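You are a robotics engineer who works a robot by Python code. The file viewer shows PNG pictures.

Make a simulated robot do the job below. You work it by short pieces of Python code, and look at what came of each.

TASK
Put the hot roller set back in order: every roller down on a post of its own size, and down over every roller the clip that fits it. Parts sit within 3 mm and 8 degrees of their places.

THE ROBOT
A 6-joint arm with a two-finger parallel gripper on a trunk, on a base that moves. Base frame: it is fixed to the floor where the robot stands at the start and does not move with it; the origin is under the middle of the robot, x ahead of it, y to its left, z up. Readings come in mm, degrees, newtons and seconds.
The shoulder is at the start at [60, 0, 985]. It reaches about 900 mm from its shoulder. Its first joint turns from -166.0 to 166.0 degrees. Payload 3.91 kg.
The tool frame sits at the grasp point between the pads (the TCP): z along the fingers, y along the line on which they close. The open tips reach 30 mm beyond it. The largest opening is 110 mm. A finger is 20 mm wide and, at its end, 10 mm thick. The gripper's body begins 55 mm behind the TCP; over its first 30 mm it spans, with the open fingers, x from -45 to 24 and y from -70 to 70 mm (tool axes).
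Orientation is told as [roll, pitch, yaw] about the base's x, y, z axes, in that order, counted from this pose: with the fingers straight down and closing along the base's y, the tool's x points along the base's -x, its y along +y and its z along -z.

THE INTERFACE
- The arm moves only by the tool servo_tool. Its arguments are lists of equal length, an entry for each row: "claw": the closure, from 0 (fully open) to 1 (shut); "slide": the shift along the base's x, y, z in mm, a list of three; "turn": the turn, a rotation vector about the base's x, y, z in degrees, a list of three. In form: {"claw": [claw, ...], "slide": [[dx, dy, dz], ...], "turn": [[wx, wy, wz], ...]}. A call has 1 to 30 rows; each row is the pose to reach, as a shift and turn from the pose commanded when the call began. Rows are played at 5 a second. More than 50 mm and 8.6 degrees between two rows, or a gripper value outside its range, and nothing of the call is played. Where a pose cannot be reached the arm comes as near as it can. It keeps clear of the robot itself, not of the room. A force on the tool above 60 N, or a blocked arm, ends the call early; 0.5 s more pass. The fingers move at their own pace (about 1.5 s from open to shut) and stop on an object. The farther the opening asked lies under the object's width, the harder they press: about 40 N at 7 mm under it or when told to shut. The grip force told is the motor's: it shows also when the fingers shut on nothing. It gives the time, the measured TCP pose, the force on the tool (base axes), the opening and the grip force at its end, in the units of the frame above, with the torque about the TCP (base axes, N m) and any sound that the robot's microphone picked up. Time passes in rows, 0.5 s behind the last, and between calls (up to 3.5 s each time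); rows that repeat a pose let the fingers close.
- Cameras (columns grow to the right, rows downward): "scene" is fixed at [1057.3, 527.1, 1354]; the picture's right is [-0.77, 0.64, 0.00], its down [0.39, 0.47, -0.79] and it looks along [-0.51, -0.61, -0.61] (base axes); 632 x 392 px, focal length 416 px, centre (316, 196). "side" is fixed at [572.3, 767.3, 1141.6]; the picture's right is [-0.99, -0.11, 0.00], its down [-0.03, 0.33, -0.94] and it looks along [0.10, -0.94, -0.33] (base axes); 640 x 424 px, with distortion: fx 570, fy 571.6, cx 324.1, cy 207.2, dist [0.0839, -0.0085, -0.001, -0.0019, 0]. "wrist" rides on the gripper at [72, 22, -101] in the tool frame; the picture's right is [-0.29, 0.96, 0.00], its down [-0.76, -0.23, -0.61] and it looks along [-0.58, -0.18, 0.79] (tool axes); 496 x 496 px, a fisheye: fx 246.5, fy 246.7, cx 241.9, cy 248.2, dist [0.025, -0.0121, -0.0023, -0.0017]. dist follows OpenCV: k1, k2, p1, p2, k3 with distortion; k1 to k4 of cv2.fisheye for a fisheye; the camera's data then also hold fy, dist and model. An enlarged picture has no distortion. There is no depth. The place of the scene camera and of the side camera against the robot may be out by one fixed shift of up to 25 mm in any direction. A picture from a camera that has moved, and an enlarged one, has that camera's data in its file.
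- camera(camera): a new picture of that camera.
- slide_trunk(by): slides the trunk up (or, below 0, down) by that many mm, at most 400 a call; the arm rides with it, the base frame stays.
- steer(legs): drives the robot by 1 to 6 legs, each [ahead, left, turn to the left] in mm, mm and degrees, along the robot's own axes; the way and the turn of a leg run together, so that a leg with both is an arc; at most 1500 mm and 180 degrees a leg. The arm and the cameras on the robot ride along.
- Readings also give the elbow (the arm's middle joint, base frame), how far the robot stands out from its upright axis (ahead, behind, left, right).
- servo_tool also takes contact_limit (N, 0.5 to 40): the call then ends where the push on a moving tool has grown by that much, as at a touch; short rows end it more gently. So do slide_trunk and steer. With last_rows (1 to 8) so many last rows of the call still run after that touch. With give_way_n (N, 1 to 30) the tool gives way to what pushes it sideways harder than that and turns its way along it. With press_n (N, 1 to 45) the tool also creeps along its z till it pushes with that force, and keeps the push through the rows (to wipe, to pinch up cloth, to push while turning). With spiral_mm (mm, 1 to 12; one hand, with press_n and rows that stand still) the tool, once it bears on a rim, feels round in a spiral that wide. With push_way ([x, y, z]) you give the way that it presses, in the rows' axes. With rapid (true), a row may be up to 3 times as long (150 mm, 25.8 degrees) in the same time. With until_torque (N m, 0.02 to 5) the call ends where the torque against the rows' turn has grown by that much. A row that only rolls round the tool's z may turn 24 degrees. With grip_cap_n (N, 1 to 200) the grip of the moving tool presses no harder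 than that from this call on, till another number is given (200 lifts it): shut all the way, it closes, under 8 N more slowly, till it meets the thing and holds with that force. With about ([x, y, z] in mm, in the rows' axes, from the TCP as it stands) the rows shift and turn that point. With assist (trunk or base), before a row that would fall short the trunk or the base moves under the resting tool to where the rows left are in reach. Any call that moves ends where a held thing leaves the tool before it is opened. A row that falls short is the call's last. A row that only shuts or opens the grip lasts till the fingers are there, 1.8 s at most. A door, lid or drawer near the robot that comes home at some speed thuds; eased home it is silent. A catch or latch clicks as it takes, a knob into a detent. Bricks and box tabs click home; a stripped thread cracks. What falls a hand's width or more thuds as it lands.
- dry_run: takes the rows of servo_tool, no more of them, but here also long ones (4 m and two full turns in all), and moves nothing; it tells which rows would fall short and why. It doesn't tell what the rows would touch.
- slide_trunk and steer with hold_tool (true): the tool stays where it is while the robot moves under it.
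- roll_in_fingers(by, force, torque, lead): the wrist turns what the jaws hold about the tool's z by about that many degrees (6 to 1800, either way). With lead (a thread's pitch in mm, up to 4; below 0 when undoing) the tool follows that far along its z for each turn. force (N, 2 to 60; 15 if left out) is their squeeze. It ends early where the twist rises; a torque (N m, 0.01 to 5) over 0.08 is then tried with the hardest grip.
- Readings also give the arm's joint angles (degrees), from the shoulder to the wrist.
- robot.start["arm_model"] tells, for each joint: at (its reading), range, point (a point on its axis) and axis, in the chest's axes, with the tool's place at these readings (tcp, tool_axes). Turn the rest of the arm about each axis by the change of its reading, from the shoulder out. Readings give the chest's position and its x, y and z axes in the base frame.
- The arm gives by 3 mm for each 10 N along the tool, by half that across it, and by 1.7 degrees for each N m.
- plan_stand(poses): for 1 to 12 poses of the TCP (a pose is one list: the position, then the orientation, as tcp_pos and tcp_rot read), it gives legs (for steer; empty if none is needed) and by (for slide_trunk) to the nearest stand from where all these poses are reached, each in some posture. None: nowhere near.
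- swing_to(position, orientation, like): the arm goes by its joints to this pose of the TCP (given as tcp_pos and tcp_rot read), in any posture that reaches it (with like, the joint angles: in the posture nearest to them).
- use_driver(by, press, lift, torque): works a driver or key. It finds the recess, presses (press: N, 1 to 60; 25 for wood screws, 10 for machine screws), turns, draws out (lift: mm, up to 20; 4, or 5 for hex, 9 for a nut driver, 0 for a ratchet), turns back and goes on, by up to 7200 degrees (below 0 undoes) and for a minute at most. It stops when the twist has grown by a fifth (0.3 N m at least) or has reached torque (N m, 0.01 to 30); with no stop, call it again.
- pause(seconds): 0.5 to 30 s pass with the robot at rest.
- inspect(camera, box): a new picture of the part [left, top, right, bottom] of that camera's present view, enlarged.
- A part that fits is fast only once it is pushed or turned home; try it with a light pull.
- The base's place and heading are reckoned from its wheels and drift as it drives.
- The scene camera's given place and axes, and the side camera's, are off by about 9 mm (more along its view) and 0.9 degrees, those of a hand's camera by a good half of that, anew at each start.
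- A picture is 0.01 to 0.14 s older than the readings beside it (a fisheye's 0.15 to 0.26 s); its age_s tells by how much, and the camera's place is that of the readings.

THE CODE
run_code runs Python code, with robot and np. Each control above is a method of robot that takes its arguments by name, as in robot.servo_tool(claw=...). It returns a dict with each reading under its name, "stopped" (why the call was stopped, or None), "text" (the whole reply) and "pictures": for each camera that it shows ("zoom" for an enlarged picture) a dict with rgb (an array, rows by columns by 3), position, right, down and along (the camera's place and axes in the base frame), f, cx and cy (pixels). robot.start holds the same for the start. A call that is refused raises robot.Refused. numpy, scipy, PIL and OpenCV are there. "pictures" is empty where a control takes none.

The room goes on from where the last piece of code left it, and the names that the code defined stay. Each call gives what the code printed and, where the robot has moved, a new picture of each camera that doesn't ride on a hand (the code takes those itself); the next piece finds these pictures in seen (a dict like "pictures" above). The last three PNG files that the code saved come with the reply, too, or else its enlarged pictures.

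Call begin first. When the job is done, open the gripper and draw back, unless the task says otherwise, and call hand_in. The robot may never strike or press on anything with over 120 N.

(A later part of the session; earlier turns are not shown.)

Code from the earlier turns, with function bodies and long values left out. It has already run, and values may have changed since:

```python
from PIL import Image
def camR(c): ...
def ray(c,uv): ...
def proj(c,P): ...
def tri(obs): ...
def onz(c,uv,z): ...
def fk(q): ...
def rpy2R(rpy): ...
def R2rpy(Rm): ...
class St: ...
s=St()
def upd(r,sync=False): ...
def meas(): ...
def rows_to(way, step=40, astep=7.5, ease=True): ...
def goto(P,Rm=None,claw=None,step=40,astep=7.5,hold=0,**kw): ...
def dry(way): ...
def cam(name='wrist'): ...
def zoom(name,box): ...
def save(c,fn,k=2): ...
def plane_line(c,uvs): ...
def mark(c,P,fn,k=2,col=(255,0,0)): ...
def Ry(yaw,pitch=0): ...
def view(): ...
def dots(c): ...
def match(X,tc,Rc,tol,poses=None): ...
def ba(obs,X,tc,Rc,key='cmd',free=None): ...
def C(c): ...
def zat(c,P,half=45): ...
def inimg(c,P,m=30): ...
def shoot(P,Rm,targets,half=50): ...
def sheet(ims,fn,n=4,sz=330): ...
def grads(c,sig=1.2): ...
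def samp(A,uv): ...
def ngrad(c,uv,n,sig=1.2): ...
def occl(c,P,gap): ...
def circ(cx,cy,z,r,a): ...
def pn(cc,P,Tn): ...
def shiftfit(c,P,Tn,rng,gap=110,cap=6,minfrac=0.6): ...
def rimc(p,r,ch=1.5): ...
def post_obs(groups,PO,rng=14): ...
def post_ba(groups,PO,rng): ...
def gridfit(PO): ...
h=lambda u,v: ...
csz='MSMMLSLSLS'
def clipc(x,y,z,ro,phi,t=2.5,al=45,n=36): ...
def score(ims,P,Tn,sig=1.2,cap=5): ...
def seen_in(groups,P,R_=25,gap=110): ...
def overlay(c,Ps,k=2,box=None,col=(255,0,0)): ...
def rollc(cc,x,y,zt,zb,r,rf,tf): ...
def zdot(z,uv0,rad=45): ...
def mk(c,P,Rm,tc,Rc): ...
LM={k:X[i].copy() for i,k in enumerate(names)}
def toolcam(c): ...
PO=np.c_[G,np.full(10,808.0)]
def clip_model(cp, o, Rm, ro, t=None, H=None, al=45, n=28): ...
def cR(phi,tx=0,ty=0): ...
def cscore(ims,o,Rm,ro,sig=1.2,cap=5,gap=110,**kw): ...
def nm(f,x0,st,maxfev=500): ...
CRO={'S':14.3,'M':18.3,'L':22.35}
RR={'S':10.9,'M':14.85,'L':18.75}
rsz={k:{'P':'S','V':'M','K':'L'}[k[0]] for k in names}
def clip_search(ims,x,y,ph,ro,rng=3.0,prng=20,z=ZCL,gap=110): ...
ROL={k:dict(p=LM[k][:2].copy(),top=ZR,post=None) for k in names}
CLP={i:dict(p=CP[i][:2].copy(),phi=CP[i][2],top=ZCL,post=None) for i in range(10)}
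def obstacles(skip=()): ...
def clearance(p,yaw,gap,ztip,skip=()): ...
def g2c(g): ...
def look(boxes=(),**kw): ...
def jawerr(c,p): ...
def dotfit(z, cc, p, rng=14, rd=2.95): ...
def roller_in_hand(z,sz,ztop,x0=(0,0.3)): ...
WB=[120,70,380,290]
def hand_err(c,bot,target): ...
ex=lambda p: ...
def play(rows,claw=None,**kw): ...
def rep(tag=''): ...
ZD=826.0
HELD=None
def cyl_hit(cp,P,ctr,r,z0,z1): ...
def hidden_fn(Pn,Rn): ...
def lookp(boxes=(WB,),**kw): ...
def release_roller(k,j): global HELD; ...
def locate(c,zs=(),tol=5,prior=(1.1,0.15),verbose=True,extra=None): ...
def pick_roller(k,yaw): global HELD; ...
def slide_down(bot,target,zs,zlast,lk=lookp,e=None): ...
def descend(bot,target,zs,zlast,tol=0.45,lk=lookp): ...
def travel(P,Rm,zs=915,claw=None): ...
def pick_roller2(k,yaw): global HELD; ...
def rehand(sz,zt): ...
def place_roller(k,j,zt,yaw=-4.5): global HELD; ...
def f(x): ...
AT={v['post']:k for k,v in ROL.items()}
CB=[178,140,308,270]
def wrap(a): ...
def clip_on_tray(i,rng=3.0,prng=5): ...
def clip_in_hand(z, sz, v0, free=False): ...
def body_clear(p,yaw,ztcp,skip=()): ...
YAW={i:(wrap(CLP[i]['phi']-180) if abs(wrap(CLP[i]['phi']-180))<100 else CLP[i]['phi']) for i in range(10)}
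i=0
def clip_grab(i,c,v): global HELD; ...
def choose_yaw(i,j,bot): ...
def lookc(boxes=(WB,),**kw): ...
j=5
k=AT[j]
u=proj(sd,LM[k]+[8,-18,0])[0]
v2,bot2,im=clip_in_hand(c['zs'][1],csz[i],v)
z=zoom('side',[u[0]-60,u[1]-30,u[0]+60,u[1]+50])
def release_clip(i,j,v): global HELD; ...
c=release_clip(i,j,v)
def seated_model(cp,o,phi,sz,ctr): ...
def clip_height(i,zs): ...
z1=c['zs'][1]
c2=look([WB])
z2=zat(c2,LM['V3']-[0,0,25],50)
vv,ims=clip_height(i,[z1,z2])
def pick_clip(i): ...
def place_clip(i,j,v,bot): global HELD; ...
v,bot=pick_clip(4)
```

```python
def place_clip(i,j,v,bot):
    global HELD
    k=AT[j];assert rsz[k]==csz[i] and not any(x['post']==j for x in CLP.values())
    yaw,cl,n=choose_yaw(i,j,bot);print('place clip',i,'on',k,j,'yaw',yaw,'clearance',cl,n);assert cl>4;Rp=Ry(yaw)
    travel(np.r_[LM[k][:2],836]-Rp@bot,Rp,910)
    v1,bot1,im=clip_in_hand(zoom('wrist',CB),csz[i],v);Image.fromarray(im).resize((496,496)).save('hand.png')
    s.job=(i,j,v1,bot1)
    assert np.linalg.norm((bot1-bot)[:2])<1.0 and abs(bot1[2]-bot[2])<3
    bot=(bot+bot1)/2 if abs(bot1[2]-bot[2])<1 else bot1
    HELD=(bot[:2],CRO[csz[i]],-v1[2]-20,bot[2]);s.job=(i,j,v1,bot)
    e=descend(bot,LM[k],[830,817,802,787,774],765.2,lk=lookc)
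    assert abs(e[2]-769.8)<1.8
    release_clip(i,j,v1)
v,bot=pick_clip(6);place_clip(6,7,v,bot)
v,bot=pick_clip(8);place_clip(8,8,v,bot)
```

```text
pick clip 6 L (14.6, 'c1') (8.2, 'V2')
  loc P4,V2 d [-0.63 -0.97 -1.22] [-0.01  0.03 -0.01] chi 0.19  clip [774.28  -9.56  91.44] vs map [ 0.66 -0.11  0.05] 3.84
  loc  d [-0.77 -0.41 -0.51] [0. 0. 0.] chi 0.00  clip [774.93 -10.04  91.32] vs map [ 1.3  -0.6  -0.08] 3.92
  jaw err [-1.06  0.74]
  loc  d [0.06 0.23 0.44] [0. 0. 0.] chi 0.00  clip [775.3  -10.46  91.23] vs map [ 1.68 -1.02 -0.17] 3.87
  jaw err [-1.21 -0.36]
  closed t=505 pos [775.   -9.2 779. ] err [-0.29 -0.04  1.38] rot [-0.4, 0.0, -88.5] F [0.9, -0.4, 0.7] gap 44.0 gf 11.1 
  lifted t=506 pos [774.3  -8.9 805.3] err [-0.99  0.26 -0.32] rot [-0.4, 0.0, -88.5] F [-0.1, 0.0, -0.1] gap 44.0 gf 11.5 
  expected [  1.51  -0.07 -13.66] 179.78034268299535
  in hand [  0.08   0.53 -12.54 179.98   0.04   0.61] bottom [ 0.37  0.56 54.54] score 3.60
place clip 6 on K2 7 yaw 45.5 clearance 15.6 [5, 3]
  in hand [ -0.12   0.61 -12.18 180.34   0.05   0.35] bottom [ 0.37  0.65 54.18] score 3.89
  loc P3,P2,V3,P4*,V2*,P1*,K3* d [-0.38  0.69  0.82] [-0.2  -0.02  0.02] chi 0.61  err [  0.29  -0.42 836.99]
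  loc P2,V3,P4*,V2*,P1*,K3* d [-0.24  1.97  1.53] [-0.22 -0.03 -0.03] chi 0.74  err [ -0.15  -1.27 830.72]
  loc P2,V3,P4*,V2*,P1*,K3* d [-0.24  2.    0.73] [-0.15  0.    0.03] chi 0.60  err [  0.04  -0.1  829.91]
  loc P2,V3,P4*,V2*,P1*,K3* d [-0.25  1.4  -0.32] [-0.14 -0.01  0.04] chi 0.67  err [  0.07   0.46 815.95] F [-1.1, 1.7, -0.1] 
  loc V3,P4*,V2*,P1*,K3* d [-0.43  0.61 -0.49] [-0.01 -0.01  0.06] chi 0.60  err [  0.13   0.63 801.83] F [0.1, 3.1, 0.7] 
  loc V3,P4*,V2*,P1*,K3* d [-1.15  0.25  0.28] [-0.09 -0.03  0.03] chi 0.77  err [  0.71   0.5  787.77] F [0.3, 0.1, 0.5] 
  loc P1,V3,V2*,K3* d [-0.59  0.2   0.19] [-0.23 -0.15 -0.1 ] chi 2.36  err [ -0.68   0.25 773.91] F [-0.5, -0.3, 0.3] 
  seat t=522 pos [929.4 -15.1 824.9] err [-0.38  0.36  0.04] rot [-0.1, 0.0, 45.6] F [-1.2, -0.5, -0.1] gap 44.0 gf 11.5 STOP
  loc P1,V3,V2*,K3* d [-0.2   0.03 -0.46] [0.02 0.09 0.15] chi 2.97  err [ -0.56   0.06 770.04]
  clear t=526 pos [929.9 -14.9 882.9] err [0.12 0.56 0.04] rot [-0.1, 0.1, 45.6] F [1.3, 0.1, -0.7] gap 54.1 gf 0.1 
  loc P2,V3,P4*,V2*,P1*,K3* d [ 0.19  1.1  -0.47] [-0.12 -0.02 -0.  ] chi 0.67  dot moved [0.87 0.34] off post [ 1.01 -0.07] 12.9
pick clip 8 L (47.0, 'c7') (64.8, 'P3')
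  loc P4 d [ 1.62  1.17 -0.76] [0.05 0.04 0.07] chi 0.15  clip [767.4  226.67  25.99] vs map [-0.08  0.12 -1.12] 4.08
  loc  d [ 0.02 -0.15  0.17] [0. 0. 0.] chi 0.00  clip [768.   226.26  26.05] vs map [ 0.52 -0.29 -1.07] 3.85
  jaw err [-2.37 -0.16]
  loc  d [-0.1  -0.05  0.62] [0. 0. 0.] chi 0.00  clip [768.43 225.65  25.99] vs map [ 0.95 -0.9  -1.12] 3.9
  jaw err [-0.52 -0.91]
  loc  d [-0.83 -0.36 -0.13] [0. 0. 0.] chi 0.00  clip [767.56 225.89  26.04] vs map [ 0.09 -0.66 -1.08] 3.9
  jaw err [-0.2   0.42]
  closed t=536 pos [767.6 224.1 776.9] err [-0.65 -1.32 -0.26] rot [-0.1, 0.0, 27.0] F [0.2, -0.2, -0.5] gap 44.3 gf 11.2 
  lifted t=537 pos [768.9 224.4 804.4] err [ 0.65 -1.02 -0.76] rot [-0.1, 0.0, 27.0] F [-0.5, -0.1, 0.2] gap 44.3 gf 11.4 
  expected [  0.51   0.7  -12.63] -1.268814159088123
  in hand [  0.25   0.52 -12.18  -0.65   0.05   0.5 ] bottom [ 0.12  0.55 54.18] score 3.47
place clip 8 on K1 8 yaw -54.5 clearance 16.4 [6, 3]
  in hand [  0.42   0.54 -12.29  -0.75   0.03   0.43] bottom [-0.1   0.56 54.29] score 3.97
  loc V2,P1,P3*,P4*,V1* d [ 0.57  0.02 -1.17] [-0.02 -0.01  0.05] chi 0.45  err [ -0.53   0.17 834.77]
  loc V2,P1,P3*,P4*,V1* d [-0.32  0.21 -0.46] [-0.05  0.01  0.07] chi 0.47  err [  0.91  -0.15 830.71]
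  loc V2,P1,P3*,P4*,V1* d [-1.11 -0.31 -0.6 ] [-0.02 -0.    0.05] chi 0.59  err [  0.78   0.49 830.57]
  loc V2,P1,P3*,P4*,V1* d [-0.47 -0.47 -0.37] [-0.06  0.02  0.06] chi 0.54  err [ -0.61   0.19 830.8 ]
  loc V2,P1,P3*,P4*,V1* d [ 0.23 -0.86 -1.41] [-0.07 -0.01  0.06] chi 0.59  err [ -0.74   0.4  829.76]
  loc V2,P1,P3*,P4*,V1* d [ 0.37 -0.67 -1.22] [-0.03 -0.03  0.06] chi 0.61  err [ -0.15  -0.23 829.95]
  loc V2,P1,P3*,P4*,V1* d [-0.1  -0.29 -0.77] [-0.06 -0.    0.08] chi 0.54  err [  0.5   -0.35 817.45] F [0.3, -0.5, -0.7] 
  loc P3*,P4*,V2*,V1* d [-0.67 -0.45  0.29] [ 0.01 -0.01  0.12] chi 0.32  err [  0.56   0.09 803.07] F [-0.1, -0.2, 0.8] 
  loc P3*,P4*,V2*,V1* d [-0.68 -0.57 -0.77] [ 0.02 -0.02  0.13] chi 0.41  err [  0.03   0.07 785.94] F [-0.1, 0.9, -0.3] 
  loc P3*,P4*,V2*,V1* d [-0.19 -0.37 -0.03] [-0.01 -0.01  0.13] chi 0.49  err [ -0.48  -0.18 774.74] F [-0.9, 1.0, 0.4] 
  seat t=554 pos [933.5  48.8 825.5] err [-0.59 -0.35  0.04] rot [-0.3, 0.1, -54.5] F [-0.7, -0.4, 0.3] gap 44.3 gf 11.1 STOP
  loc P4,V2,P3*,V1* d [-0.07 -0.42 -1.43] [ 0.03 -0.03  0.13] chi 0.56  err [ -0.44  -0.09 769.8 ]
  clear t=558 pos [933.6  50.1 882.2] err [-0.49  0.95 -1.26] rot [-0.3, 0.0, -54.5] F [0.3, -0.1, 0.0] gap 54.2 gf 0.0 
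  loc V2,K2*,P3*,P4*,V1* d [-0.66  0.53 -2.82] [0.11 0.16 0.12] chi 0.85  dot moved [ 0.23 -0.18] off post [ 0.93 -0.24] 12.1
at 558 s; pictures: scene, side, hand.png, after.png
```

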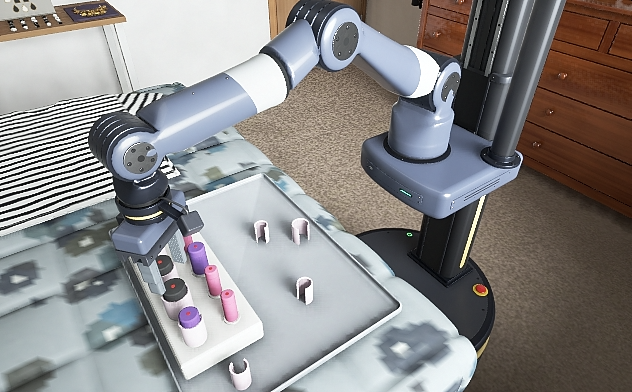

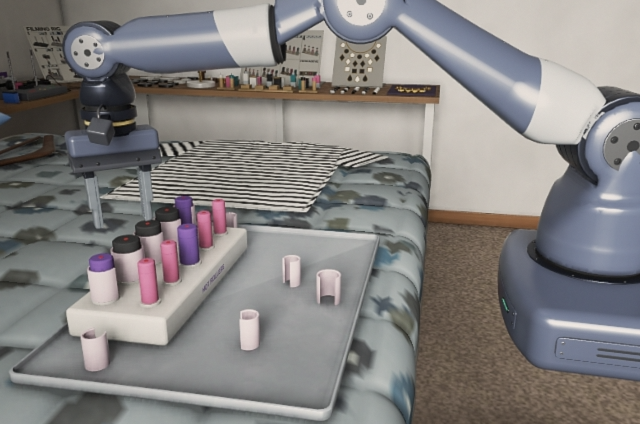

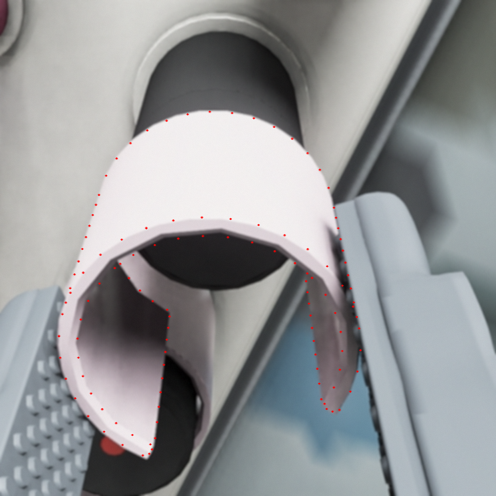

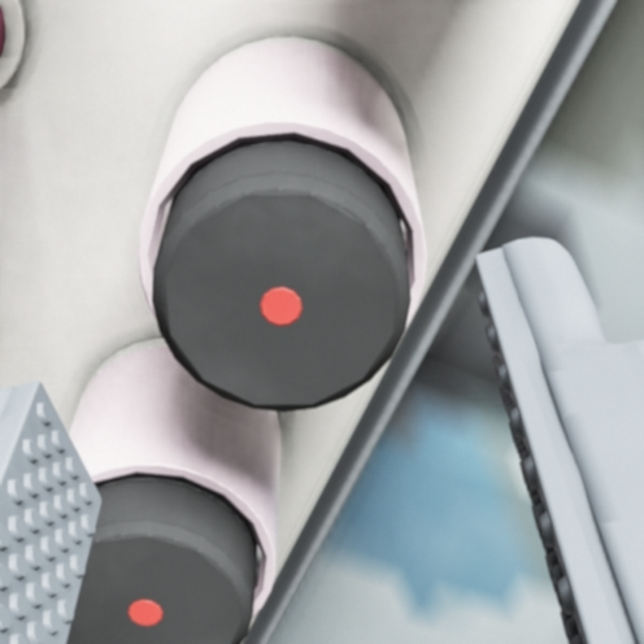

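```python
v,bot=pick_clip(2);place_clip(2,2,v,bot)
v,bot=pick_clip(1);place_clip(1,1,v,bot)
```

```text
pick clip 2 M (30.4, 'c1') (67.0, 'c1')
  loc  d [ 0.42  0.9  -0.1 ] [0. 0. 0.] chi 0.00  clip [645.33   5.    91.88] vs map [ 0.87 -0.89  3.83] 3.55
  loc  d [-0.56 -0.53 -0.6 ] [0. 0. 0.] chi 0.00  clip [644.22   5.76  87.56] vs map [-0.24 -0.14 -0.48] 3.75
  jaw err [ 2.18 -0.21]
  loc  d [-0.41 -0.26 -0.3 ] [0. 0. 0.] chi 0.00  clip [644.29   7.21  92.23] vs map [-0.17  1.32  4.19] 3.72
  jaw err [ 1.51 -0.16]
  loc  d [ 0.04 -0.31 -0.65] [0. 0. 0.] chi 0.00  clip [645.06   6.31  87.28] vs map [ 0.59  0.41 -0.76] 3.66
  jaw err [-0.63  0.33]
  closed t=567 pos [644.5   6.6 775.4] err [ 0.08 -1.01 -1.1 ] rot [0.0, 0.1, -91.8] F [-0.3, 0.8, 3.0] gap 35.8 gf 12.0 
  lifted t=569 pos [644.4   7.2 804.2] err [-0.02 -0.41 -0.3 ] rot [0.0, 0.1, -91.8] F [0.0, -0.3, -0.2] gap 35.8 gf 11.2 
  expected [  0.95   0.63 -11.45] 179.20975868728436
  in hand [  1.03   0.6  -10.87 178.8    0.28   0.62] bottom [-0.57  0.81 52.87] score 3.46
place clip 2 on V2 2 yaw 30.5 clearance 17.5 [7, 3]
  in hand [  1.47   0.57 -11.61 178.65   0.23   0.63] bottom [-1.    0.73 53.6 ] score 4.30
  loc P3,P2,V3,K3,P4*,P1* d [-0.27  0.24 -1.74] [-0.13  0.01 -0.11] chi 0.49  err [  0.11  -0.17 833.89]
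  loc P3,P2,V3,K3,P4*,P1* d [-0.56  0.68  0.85] [-0.21 -0.   -0.14] chi 0.58  err [  0.27  -0.36 832.59]
  loc P3,P2,V3,K3,P4*,P1* d [-1.23 -0.21 -0.81] [-0.15  0.07 -0.12] chi 0.44  err [  0.73   0.83 828.34]
  loc P3,P2,V3,K3,P4*,P1* d [-0.09 -0.73 -0.58] [-0.17  0.01 -0.13] chi 0.46  err [ -1.19   0.53 830.23]
  loc P3,P2,V3,K3,P4*,P1* d [-0.04 -1.07 -1.06] [-0.15  0.04 -0.14] chi 0.40  err [ -0.04   0.36 829.75]
  loc P2,V3,K3,P4*,P1* d [-1.71 -0.06 -0.11] [-0.1   0.05 -0.13] chi 0.46  err [  1.61  -1.04 817.96] F [1.2, 0.0, -0.6] 
  loc P2,V3,P4*,P1*,K3* d [-1.46  0.2  -0.99] [-0.07  0.02  0.03] chi 0.59  err [ -0.17  -0.45 801.12] F [-2.6, 0.0, 0.0] 
  loc P4,P2,V3,P1*,K3* d [-1.47  0.15 -0.87] [-0.03  0.06  0.06] chi 0.65  err [ -0.    -0.01 787.11] F [-3.4, 1.4, 1.7] 
  loc P2,V3,P1*,K3* d [-1.89  0.49 -0.47] [0.03 0.11 0.04] chi 0.63  err [  0.4   -0.38 774.4 ] F [-1.4, 0.1, -1.2] 
  seat t=586 pos [864.8 -11.2 823.1] err [-1.4   0.2  -0.07] rot [0.1, -0.2, 30.8] F [-2.5, 2.1, 0.5] gap 35.8 gf 11.7 STOP
  loc P2,V3,P1*,K3* d [-2.08  0.84  0.52] [-0.02  0.08  0.04] chi 0.74  err [  0.36  -0.48 770.45]
  clear t=590 pos [865.5 -11.3 880.9] err [-0.7   0.1  -0.27] rot [0.1, 0.0, 30.8] F [0.9, 0.0, 0.2] gap 46.3 gf 0.0 
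  loc P3,P2,V3,K3,K2*,P1* d [-1.05  0.7  -0.35] [-0.11  0.01  0.02] chi 0.36  dot moved [0.18 0.41] off post [0.53 0.26] 16.7
pick clip 1 S (99, None) (58.5, 'P1')
  loc  d [0.03 0.29 1.05] [0. 0. 0.] chi 0.00  clip [710.2  -44.19  43.68] vs map [0.27 0.19 0.51] 3.77
  loc  d [-0.44 -0.85  0.22] [0. 0. 0.] chi 0.00  clip [710.34 -44.68  43.75] vs map [ 0.41 -0.3   0.57] 3.81
  jaw err [-0.89  0.07]
  closed t=597 pos [709.7 -45.4 776.1] err [-0.48 -0.49  0.75] rot [0.3, -0.1, 43.4] F [-0.6, 0.2, -0.2] gap 28.4 gf 10.6 
  lifted t=599 pos [708.7 -44.7 803.9] err [-1.48  0.21  0.55] rot [0.2, -0.1, 43.4] F [0.6, -0.2, 0.6] gap 28.4 gf 10.8 
  expected [  1.18   0.37 -11.17] 0.45950898268742435
  in hand [  0.94   0.52 -11.28   1.46  -0.11   0.99] bottom [-0.22  0.44 53.28] score 3.41
place clip 1 on P1 1 yaw 35.5 clearance 15.0 [3, 2]
  in hand [  0.7    0.51 -10.97   1.86  -0.14   0.98] bottom [ 0.02  0.4  52.97] score 4.34
  loc P4,V3,V2,P2* d [-0.62  2.27  1.73] [-0.12 -0.01  0.02] chi 0.52  err [  0.63  -2.06 837.88]
  loc V3,P2*,V2* d [-0.74  0.36  1.64] [-0.03 -0.01  0.01] chi 0.27  err [  0.12   1.83 829.92]
  loc V3,P2*,V2* d [-0.51 -0.62  0.69] [-0.07 -0.01  0.01] chi 0.31  err [ -0.22   1.   828.96]
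  loc V3,P2*,V2* d [-0.46 -0.46  1.26] [-0.03  0.01 -0.01] chi 0.41  err [ -0.04  -0.19 829.54]
  loc V3,P2*,V2* d [-1.62 -0.24  0.73] [-0.03  0.01  0.01] chi 0.26  err [  1.14  -0.18 816.47] F [0.2, -0.6, -0.3] 
  loc P2*,V3*,V2* d [-1.24  0.61  0.68] [-0.04 -0.01  0.09] chi 0.18  err [ -0.26  -0.79 801.95] F [-1.1, -2.1, 0.3] 
  loc P2*,V3* d [-0.53  0.4   0.92] [-0.    0.02  0.07] chi 0.37  err [ -0.7    0.11 787.24] F [-0.5, 0.5, -0.3] 
  loc V3,P2* d [-0.78 -0.37  0.25] [-0.01 -0.02  0.  ] chi 0.22  err [  0.08   0.79 773.33] F [0.0, -0.6, -0.6] 
  seat t=613 pos [860.2 -73.3 821.5] err [0.2  0.48 0.05] rot [-0.1, -0.1, 35.6] F [-0.6, -0.3, -0.2] gap 28.4 gf 11.6 STOP
  loc P2,V3 d [ 0.28 -0.64  0.56] [-0.01  0.01  0.02] chi 0.14  err [ -0.97   0.57 768.89]
  clear t=616 pos [861.8 -73.1 880.2] err [1.8  0.68 0.75] rot [-0.1, 0.0, 35.6] F [0.4, -0.5, -0.7] gap 37.0 gf 0.1 
  loc V3,P2*,V2* d [0.1  0.07 1.24] [-0.07 -0.02  0.06] chi 0.26  dot moved [0.54 0.52] off post [0.42 0.65] 13.2
at 616 s; pictures: scene, side, hand.png, after.png
```

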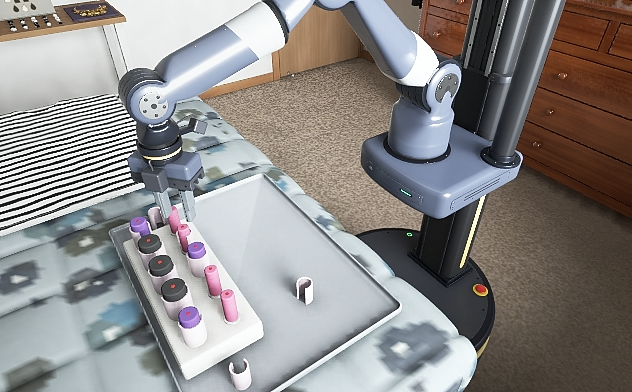

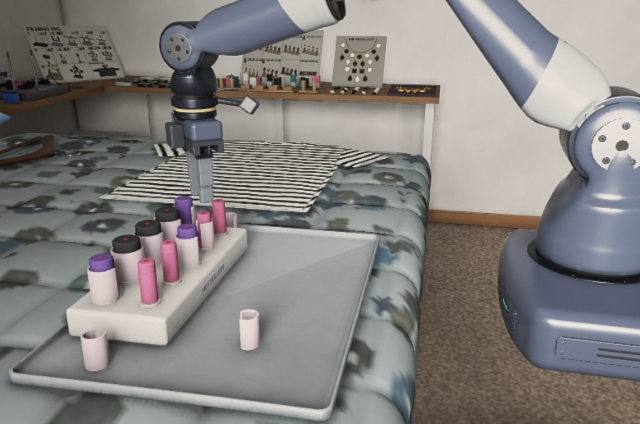

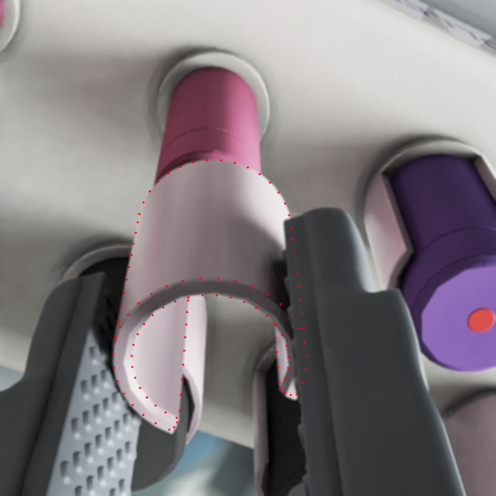

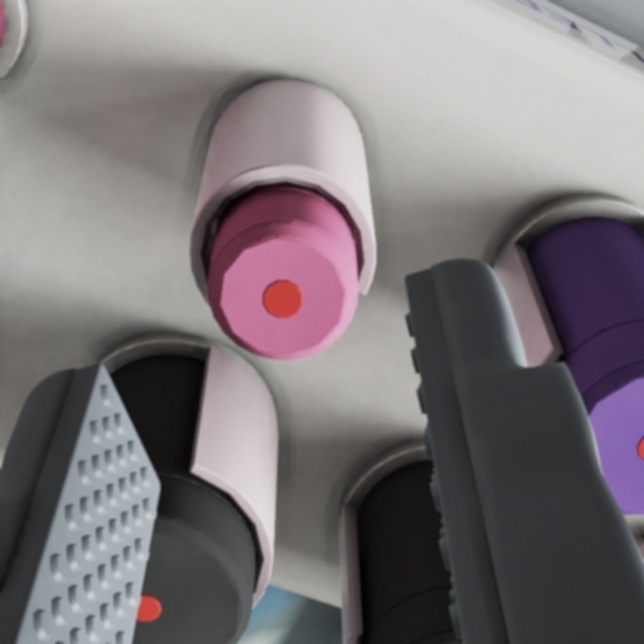

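```python
v,bot=pick_clip(5);place_clip(5,0,v,bot)
v,bot=pick_clip(7);place_clip(7,3,v,bot)
```

```text
pick clip 5 S (54.8, 'c0') (38.4, 'V3')
  loc P2,V3 d [-1.55 -0.15  0.12] [ 0.01  0.07 -0.38] chi 1.19  clip [ 864.9  -231.11  104.08] vs map [0.62 0.04 3.65] 4.09
  loc  d [-0.28 -0.2  -0.89] [0. 0. 0.] chi 0.00  clip [ 865.2  -231.08  104.27] vs map [0.92 0.07 3.84] 3.94
  jaw err [ 0.26 -0.97]
  loc  d [0.2  0.07 0.61] [0. 0. 0.] chi 0.00  clip [ 865.08 -230.92  107.88] vs map [0.8  0.24 7.46] 3.77
  jaw err [ 0.05 -0.75]
  loc  d [-0.04  0.1  -0.14] [0. 0. 0.] chi 0.00  clip [ 865.19 -230.65  108.48] vs map [0.91 0.51 8.06] 3.95
  jaw err [0.17 0.27]
  closed t=628 pos [ 864.7 -230.2  776.4] err [0.03 0.51 0.12] rot [-0.1, -0.1, -79.4] F [0.2, 0.5, 0.0] gap 28.0 gf 12.3 
  lifted t=630 pos [ 865.1 -231.6  806.1] err [ 0.43 -0.89  1.82] rot [0.0, -0.1, -79.4] F [0.2, 0.5, 0.2] gap 28.0 gf 12.1 
  expected [  0.13   0.55 -11.74] -171.98054678120656
  in hand [   0.57    0.51  -11.65 -179.12    0.03    0.86] bottom [ 0.06  0.53 53.64] score 3.64
place clip 5 on P2 0 yaw -44.5 clearance 19.0 [3, 2]
  in hand [   0.53    0.65  -11.48 -178.09    0.17    0.43] bottom [-0.22  0.78 53.48] score 4.11
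  loc V3,K2,V2,K3*,P1* d [-2.02  0.09  0.73] [-0.25  0.03  0.  ] chi 0.89  err [  1.92   0.22 836.81]
  loc V3,K2,V2,K3*,P1* d [-1.73  0.18  1.74] [-0.23  0.01  0.01] chi 0.88  err [ -0.3   -0.11 831.  ]
  loc K2,V2,V3*,K3*,P1* d [-1.32  0.28  1.36] [-0.15 -0.02  0.06] chi 0.83  err [ -0.44  -0.17 816.62] F [0.5, 0.3, 0.6] 
  loc K2,V2,V3*,K3*,P1* d [-0.79  0.2   0.93] [-0.2  -0.02  0.05] chi 0.77  err [ -0.52   0.06 801.57] F [0.3, 1.1, 0.9] 
  loc K2,V2,K3*,P1* d [-1.9   0.57  1.22] [-0.18 -0.05  0.07] chi 1.76  err [  1.04  -0.36 787.29] F [0.5, 1.7, -0.4] 
  loc K3,K2,P1* d [-1.2   0.38  1.04] [-0.06 -0.   -0.03] chi 0.50  err [ -0.62   0.04 773.82] F [-1.4, 2.4, 1.3] 
  seat t=642 pos [ 854.9 -138.2  823.2] err [-0.3   0.18  0.02] rot [-0.2, 0.1, -44.3] F [0.0, 1.7, -0.6] gap 28.0 gf 12.2 STOP
  loc K3,K2,P1* d [-1.18  0.42  0.19] [-0.05 -0.01 -0.05] chi 0.59  err [ -0.39   0.01 769.81]
  clear t=646 pos [ 855.6 -138.   882.2] err [0.4  0.38 1.02] rot [-0.2, 0.1, -44.3] F [0.1, 0.6, -0.5] gap 37.0 gf 0.1 
  loc K2,V2,K3*,P1* d [-0.97  0.09  1.31] [-0.1   0.01  0.05] chi 1.00  dot moved [0.41 0.12] off post [ 0.22 -0.04] 12.9
pick clip 7 S (99, None) (67.0, 'c7')
  loc  d [0.45 0.25 0.  ] [0. 0. 0.] chi 0.00  clip [735.49 135.98  11.53] vs map [-0.61 -0.72  0.34] 3.72
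  loc  d [-0.24  1.01  1.05] [0. 0. 0.] chi 0.00  clip [736.07 136.15  11.37] vs map [-0.03 -0.56  0.18] 3.85
  jaw err [-1.13 -0.83]
  loc  d [-0.28  0.56 -0.05] [0. 0. 0.] chi 0.00  clip [736.42 135.51  11.92] vs map [ 0.33 -1.19  0.73] 3.75
  jaw err [-0.54 -0.39]
  closed t=655 pos [736.3 135.  778.4] err [0.43 0.13 2.  ] rot [-0.1, 0.2, 11.2] F [0.7, -0.3, 1.0] gap 28.3 gf 11.4 
  lifted t=656 pos [735.7 135.4 805.1] err [-0.17  0.53  0.7 ] rot [-0.1, 0.2, 11.2] F [-0.5, -0.9, -0.1] gap 28.3 gf 11.0 
  expected [  0.84  -0.09 -11.95] 0.7226112345363163
  in hand [  1.08   0.64 -12.65   0.36   0.03   0.69] bottom [-0.58  0.66 54.65] score 3.68
place clip 7 on P4 3 yaw 35.5 clearance 14.0 [5, 2]
  in hand [  1.     0.59 -12.6    0.33   0.13   0.42] bottom [-0.69  0.69 54.6 ] score 4.45
  loc P3,V3,K3,K2,P1,P2,V2* d [-1.25  1.9  -1.13] [-0.18  0.   -0.02] chi 0.51  err [  1.28  -1.79 834.89]
  loc P3,V3,K3,K2,P1,P2,V2* d [-0.87  2.21  0.05] [-0.19  0.04 -0.03] chi 0.43  err [ -0.34  -0.3  831.18]
  loc K3,K2,P1,P3*,V2* d [-0.31  1.71  0.55] [-0.1   0.02 -0.03] chi 0.60  err [ -0.53   0.34 817.5 ] F [-1.0, 1.0, 0.3] 
  loc K3,P1,P3*,K2*,V2* d [-0.81  1.3  -0.55] [-0.09  0.05 -0.06] chi 0.64  err [  0.5    0.44 800.9 ] F [0.3, 1.7, -0.2] 
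  loc K3,P1,K2*,V2* d [-0.91  2.08  0.26] [-0.05  0.08 -0.01] chi 0.69  err [  0.11  -0.78 787.81] F [-0.4, 0.9, -0.1] 
  loc K3,P1,K2*,V2* d [-0.99  1.72 -0.44] [-0.04  0.11 -0.04] chi 0.58  err [  0.16   0.27 773.3 ] F [-0.9, 2.4, 0.2] 
  seat t=669 pos [869.6  51.6 824.5] err [-0.79  0.31 -0.01] rot [0.2, 0.1, 35.5] F [-0.7, 0.6, 0.1] gap 28.3 gf 11.5 STOP
  loc K3,K2,P1,V2* d [-0.77  1.54 -0.64] [-0.07  0.05 -0.03] chi 0.45  err [ -0.22   0.39 769.24]
  clear t=673 pos [869.6  51.6 882.4] err [-0.79  0.31 -0.11] rot [0.2, 0.2, 35.5] F [-1.0, -0.7, 0.2] gap 37.2 gf 0.1 
  loc V3,K3,K2,P1,P2,P3*,V2* d [-0.67  1.24 -0.83] [-0.18  0.1   0.02] chi 0.47  dot moved [0.5  0.17] off post [0.42 0.2 ] 13.4
at 673 s; pictures: scene, side, hand.png, after.png
```

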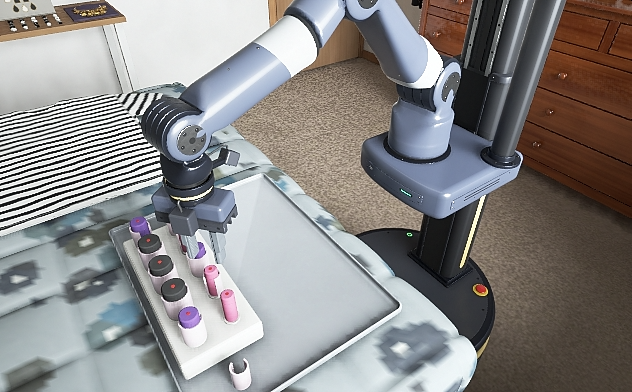

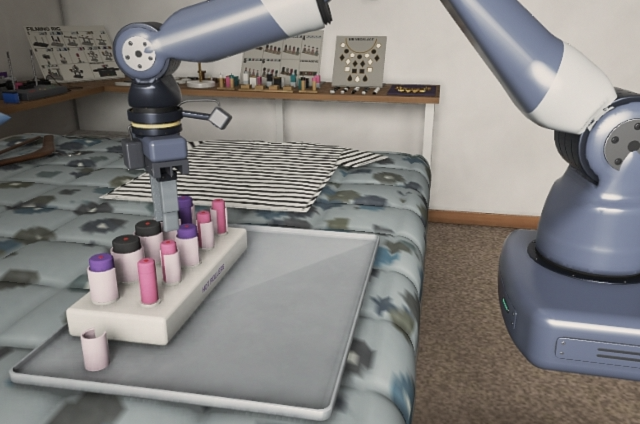

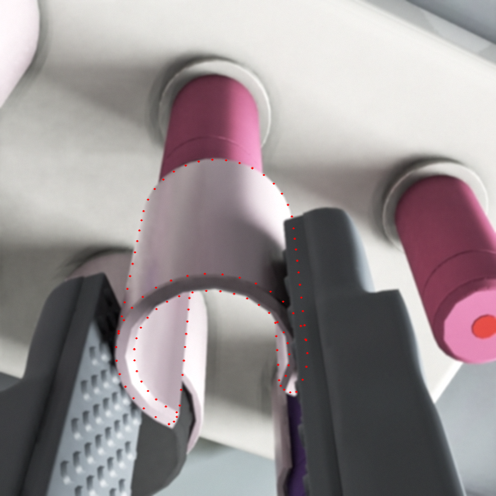

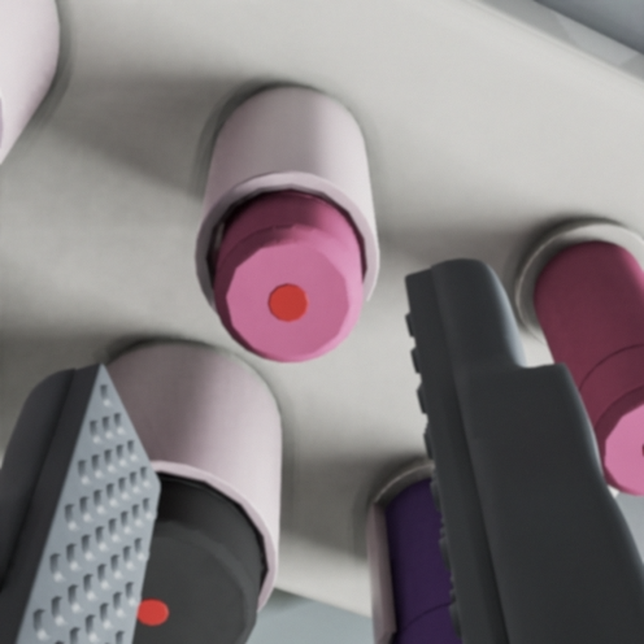

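```python
v,bot=pick_clip(9);place_clip(9,4,v,bot)
```

```text
pick clip 9 S (45.1, 'c3') (33.6, 'V1')
  loc V1 d [-0.82  2.1  -1.55] [ 0.03  0.01 -0.01] chi 0.17  clip [ 911.99  201.35 -104.76] vs map [1.05 2.12 4.33] 4.41
  loc  d [-0.09  0.02  0.02] [0. 0. 0.] chi 0.00  clip [ 912.31  199.16 -101.49] vs map [ 1.37 -0.07  7.6 ] 4.07
  jaw err [0.23 0.37]
  closed t=680 pos [912.6 199.4 777.6] err [-0.38  0.54 -0.35] rot [-0.1, -0.1, 70.8] F [0.1, 0.2, -0.2] gap 28.1 gf 11.0 
  lifted t=681 pos [913.2 201.1 805.7] err [ 0.22  2.24 -0.25] rot [-0.1, -0.1, 70.8] F [0.1, 0.9, 0.0] gap 28.1 gf 11.4 
  expected [  0.07   0.66 -13.57] -172.34686382162437
  in hand [  -0.73    0.58  -11.96 -180.05    0.06    0.46] bottom [ 1.06  0.63 53.96] score 4.01
place clip 9 on P3 4 yaw 30.5 clearance 15.7 [4, 3]
  in hand [  -0.9     0.61  -11.81 -179.9     0.08    0.71] bottom [ 1.42  0.66 53.81] score 4.16
  loc K3,K2,K1,V2,P1,P4* d [-1.57  1.53 -0.16] [-0.18  0.08 -0.05] chi 0.91  err [  1.89  -1.24 835.92]
  loc K3,K2,K1,V2,P1,P4* d [-1.32  1.71  0.06] [-0.17  0.09 -0.07] chi 0.90  err [ -0.24  -0.19 830.21]
  loc K3,K2,K1,V2,P4* d [-0.34  1.83  0.03] [-0.13  0.07 -0.06] chi 0.95  err [ -0.94  -0.18 816.98] F [-0.8, 0.0, 0.2] 
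  loc K2,V2,K1*,P4* d [-0.53  2.08 -0.38] [-0.03  0.05 -0.08] chi 0.42  err [  0.1   -0.32 801.58] F [-0.5, 0.4, 0.1] 
  loc K2,V2,K1*,P4* d [-0.22  1.9  -0.54] [-0.02  0.07 -0.08] chi 0.52  err [ -0.22   0.15 786.85] F [-1.2, 0.5, 0.4] 
  loc K2,V2,K1*,P4* d [-0.06  1.54 -0.72] [-0.02  0.08 -0.07] chi 0.48  err [ -0.19   0.33 773.81] F [-1.2, 0.3, 0.6] 
  seat t=694 pos [876.  118.1 823.7] err [-0.39  1.73  0.08] rot [0.0, 0.2, 30.6] F [0.8, 0.1, 0.1] gap 28.1 gf 11.6 STOP
  loc K2,V2,P4,K1* d [-0.41  1.58 -0.2 ] [ 0.01  0.12 -0.05] chi 0.57  err [  0.27   0.13 769.55]
  clear t=698 pos [876.  116.9 881.3] err [-0.39  0.53 -0.32] rot [0.2, -0.1, 30.6] F [0.6, 0.5, 0.1] gap 38.1 gf 0.1 
  loc K3,K2,K1,V2,P1,V1*,P4* d [-1.24  1.84 -0.36] [-0.06  0.02 -0.06] chi 0.86  dot moved [0.18 0.15] off post [0.31 0.18] 13.2
at 698 s; pictures: scene, side, hand.png, after.png
```

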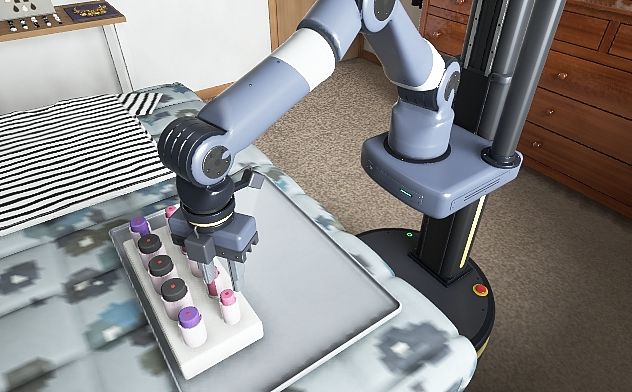

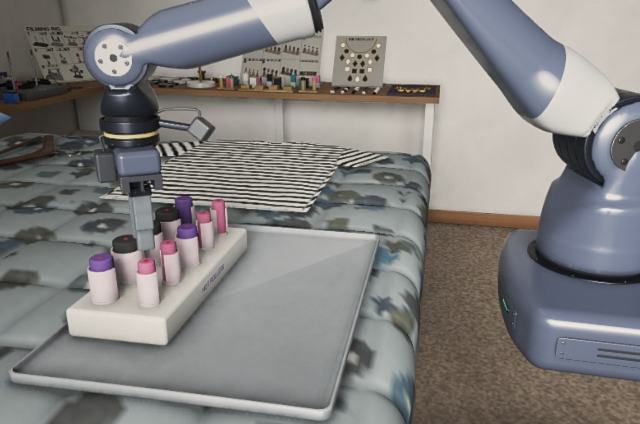

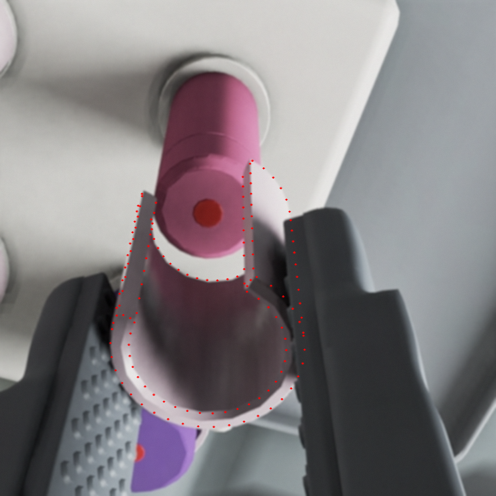

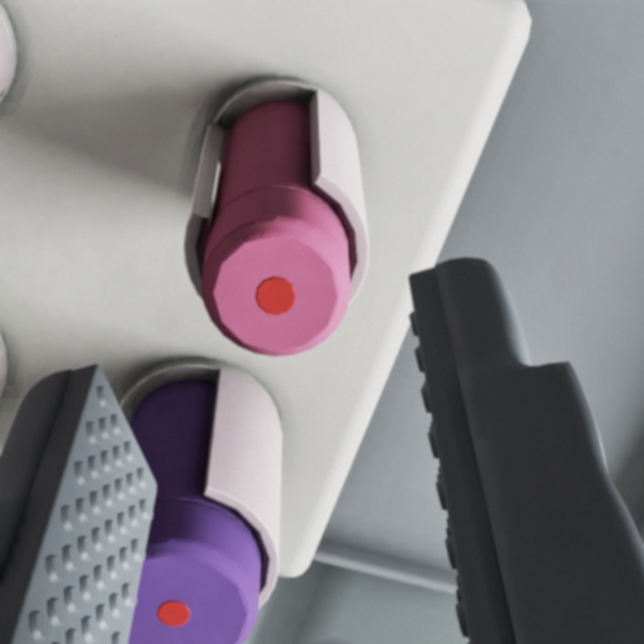

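```python
travel([800,0,930],Ry(0),930,0.0)
ims=[]
for y,ks_ in ((-105,[0,1,5,6]),(-10,[2,7]),(85,[3,4,8,9])):
    travel([770,y,880],Ry(-4.5,-25),880);c=look(verbose=False)
    for j in ks_: ims.append((j,zat(c,LM[AT[j]]-[0,0,30],52)))
ims.sort(key=lambda a:a[0]);sheet([b for a,b in ims],'a.png',5,330)
travel([620,-60,1020],Ry(-4.5),950);rep()
z=zoom('side',[60,185,260,318]);save(z,'b.png',2)
z=zoom('scene',[100,195,300,350]);save(z,'c.png',2)
```

```text
t=709 pos [ 621.1  -61.4 1020.8] err [ 1.1 -1.4  0.8] rot [0.2, -0.1, -4.4] F [-0.1, -0.1, 0.1] gap 110.1 gf 0.0
at 709 s; pictures: scene, side, a.png, b.png, c.png
```

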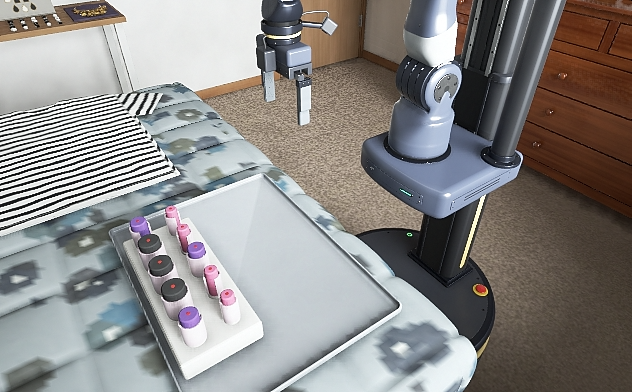

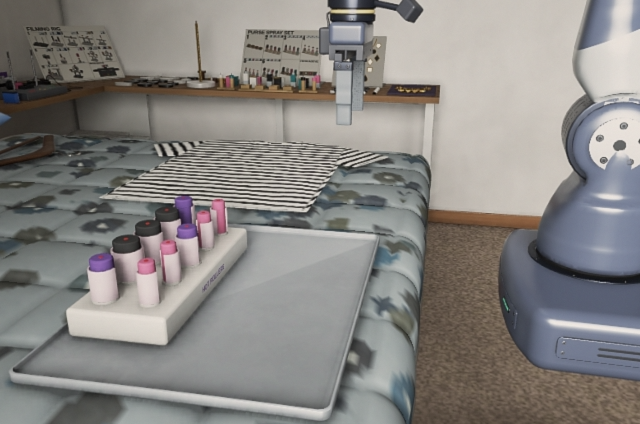

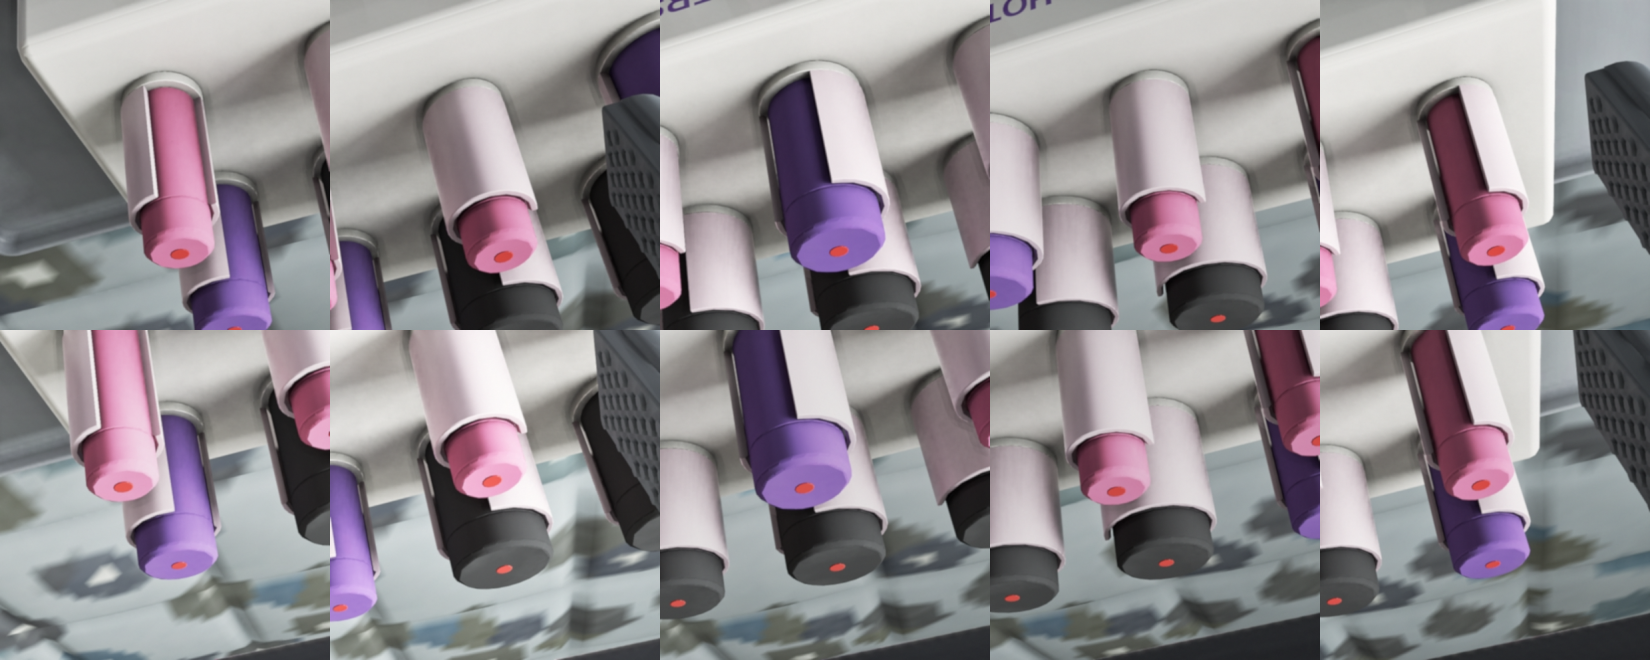

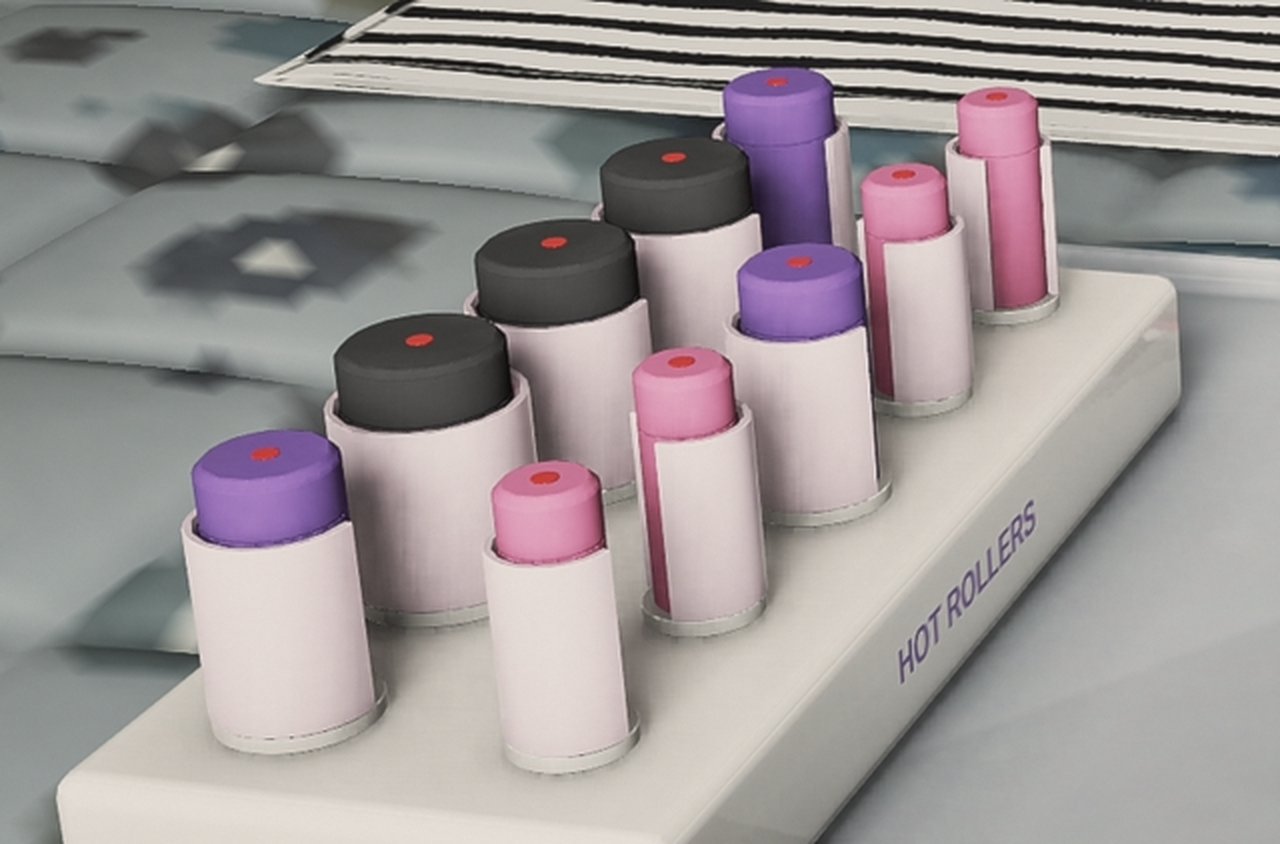

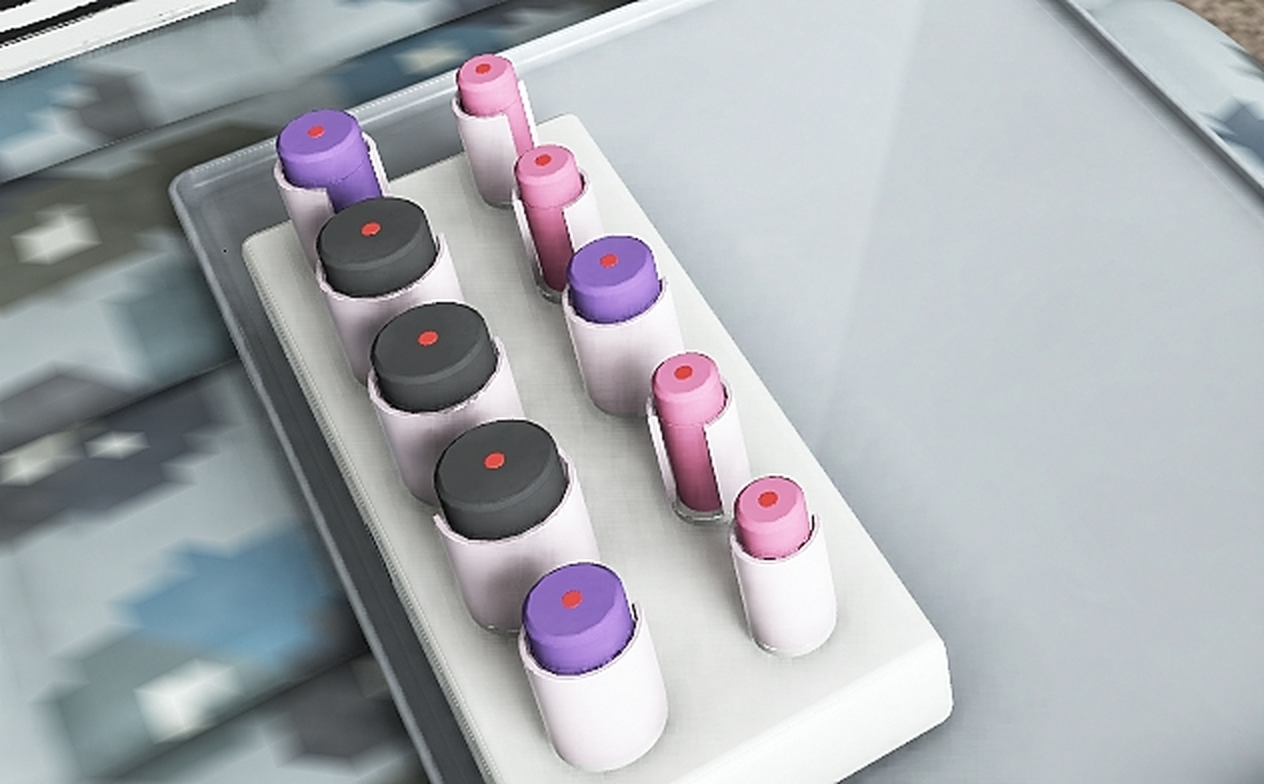

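Request:
hand_in()

```text
Handed in.
```

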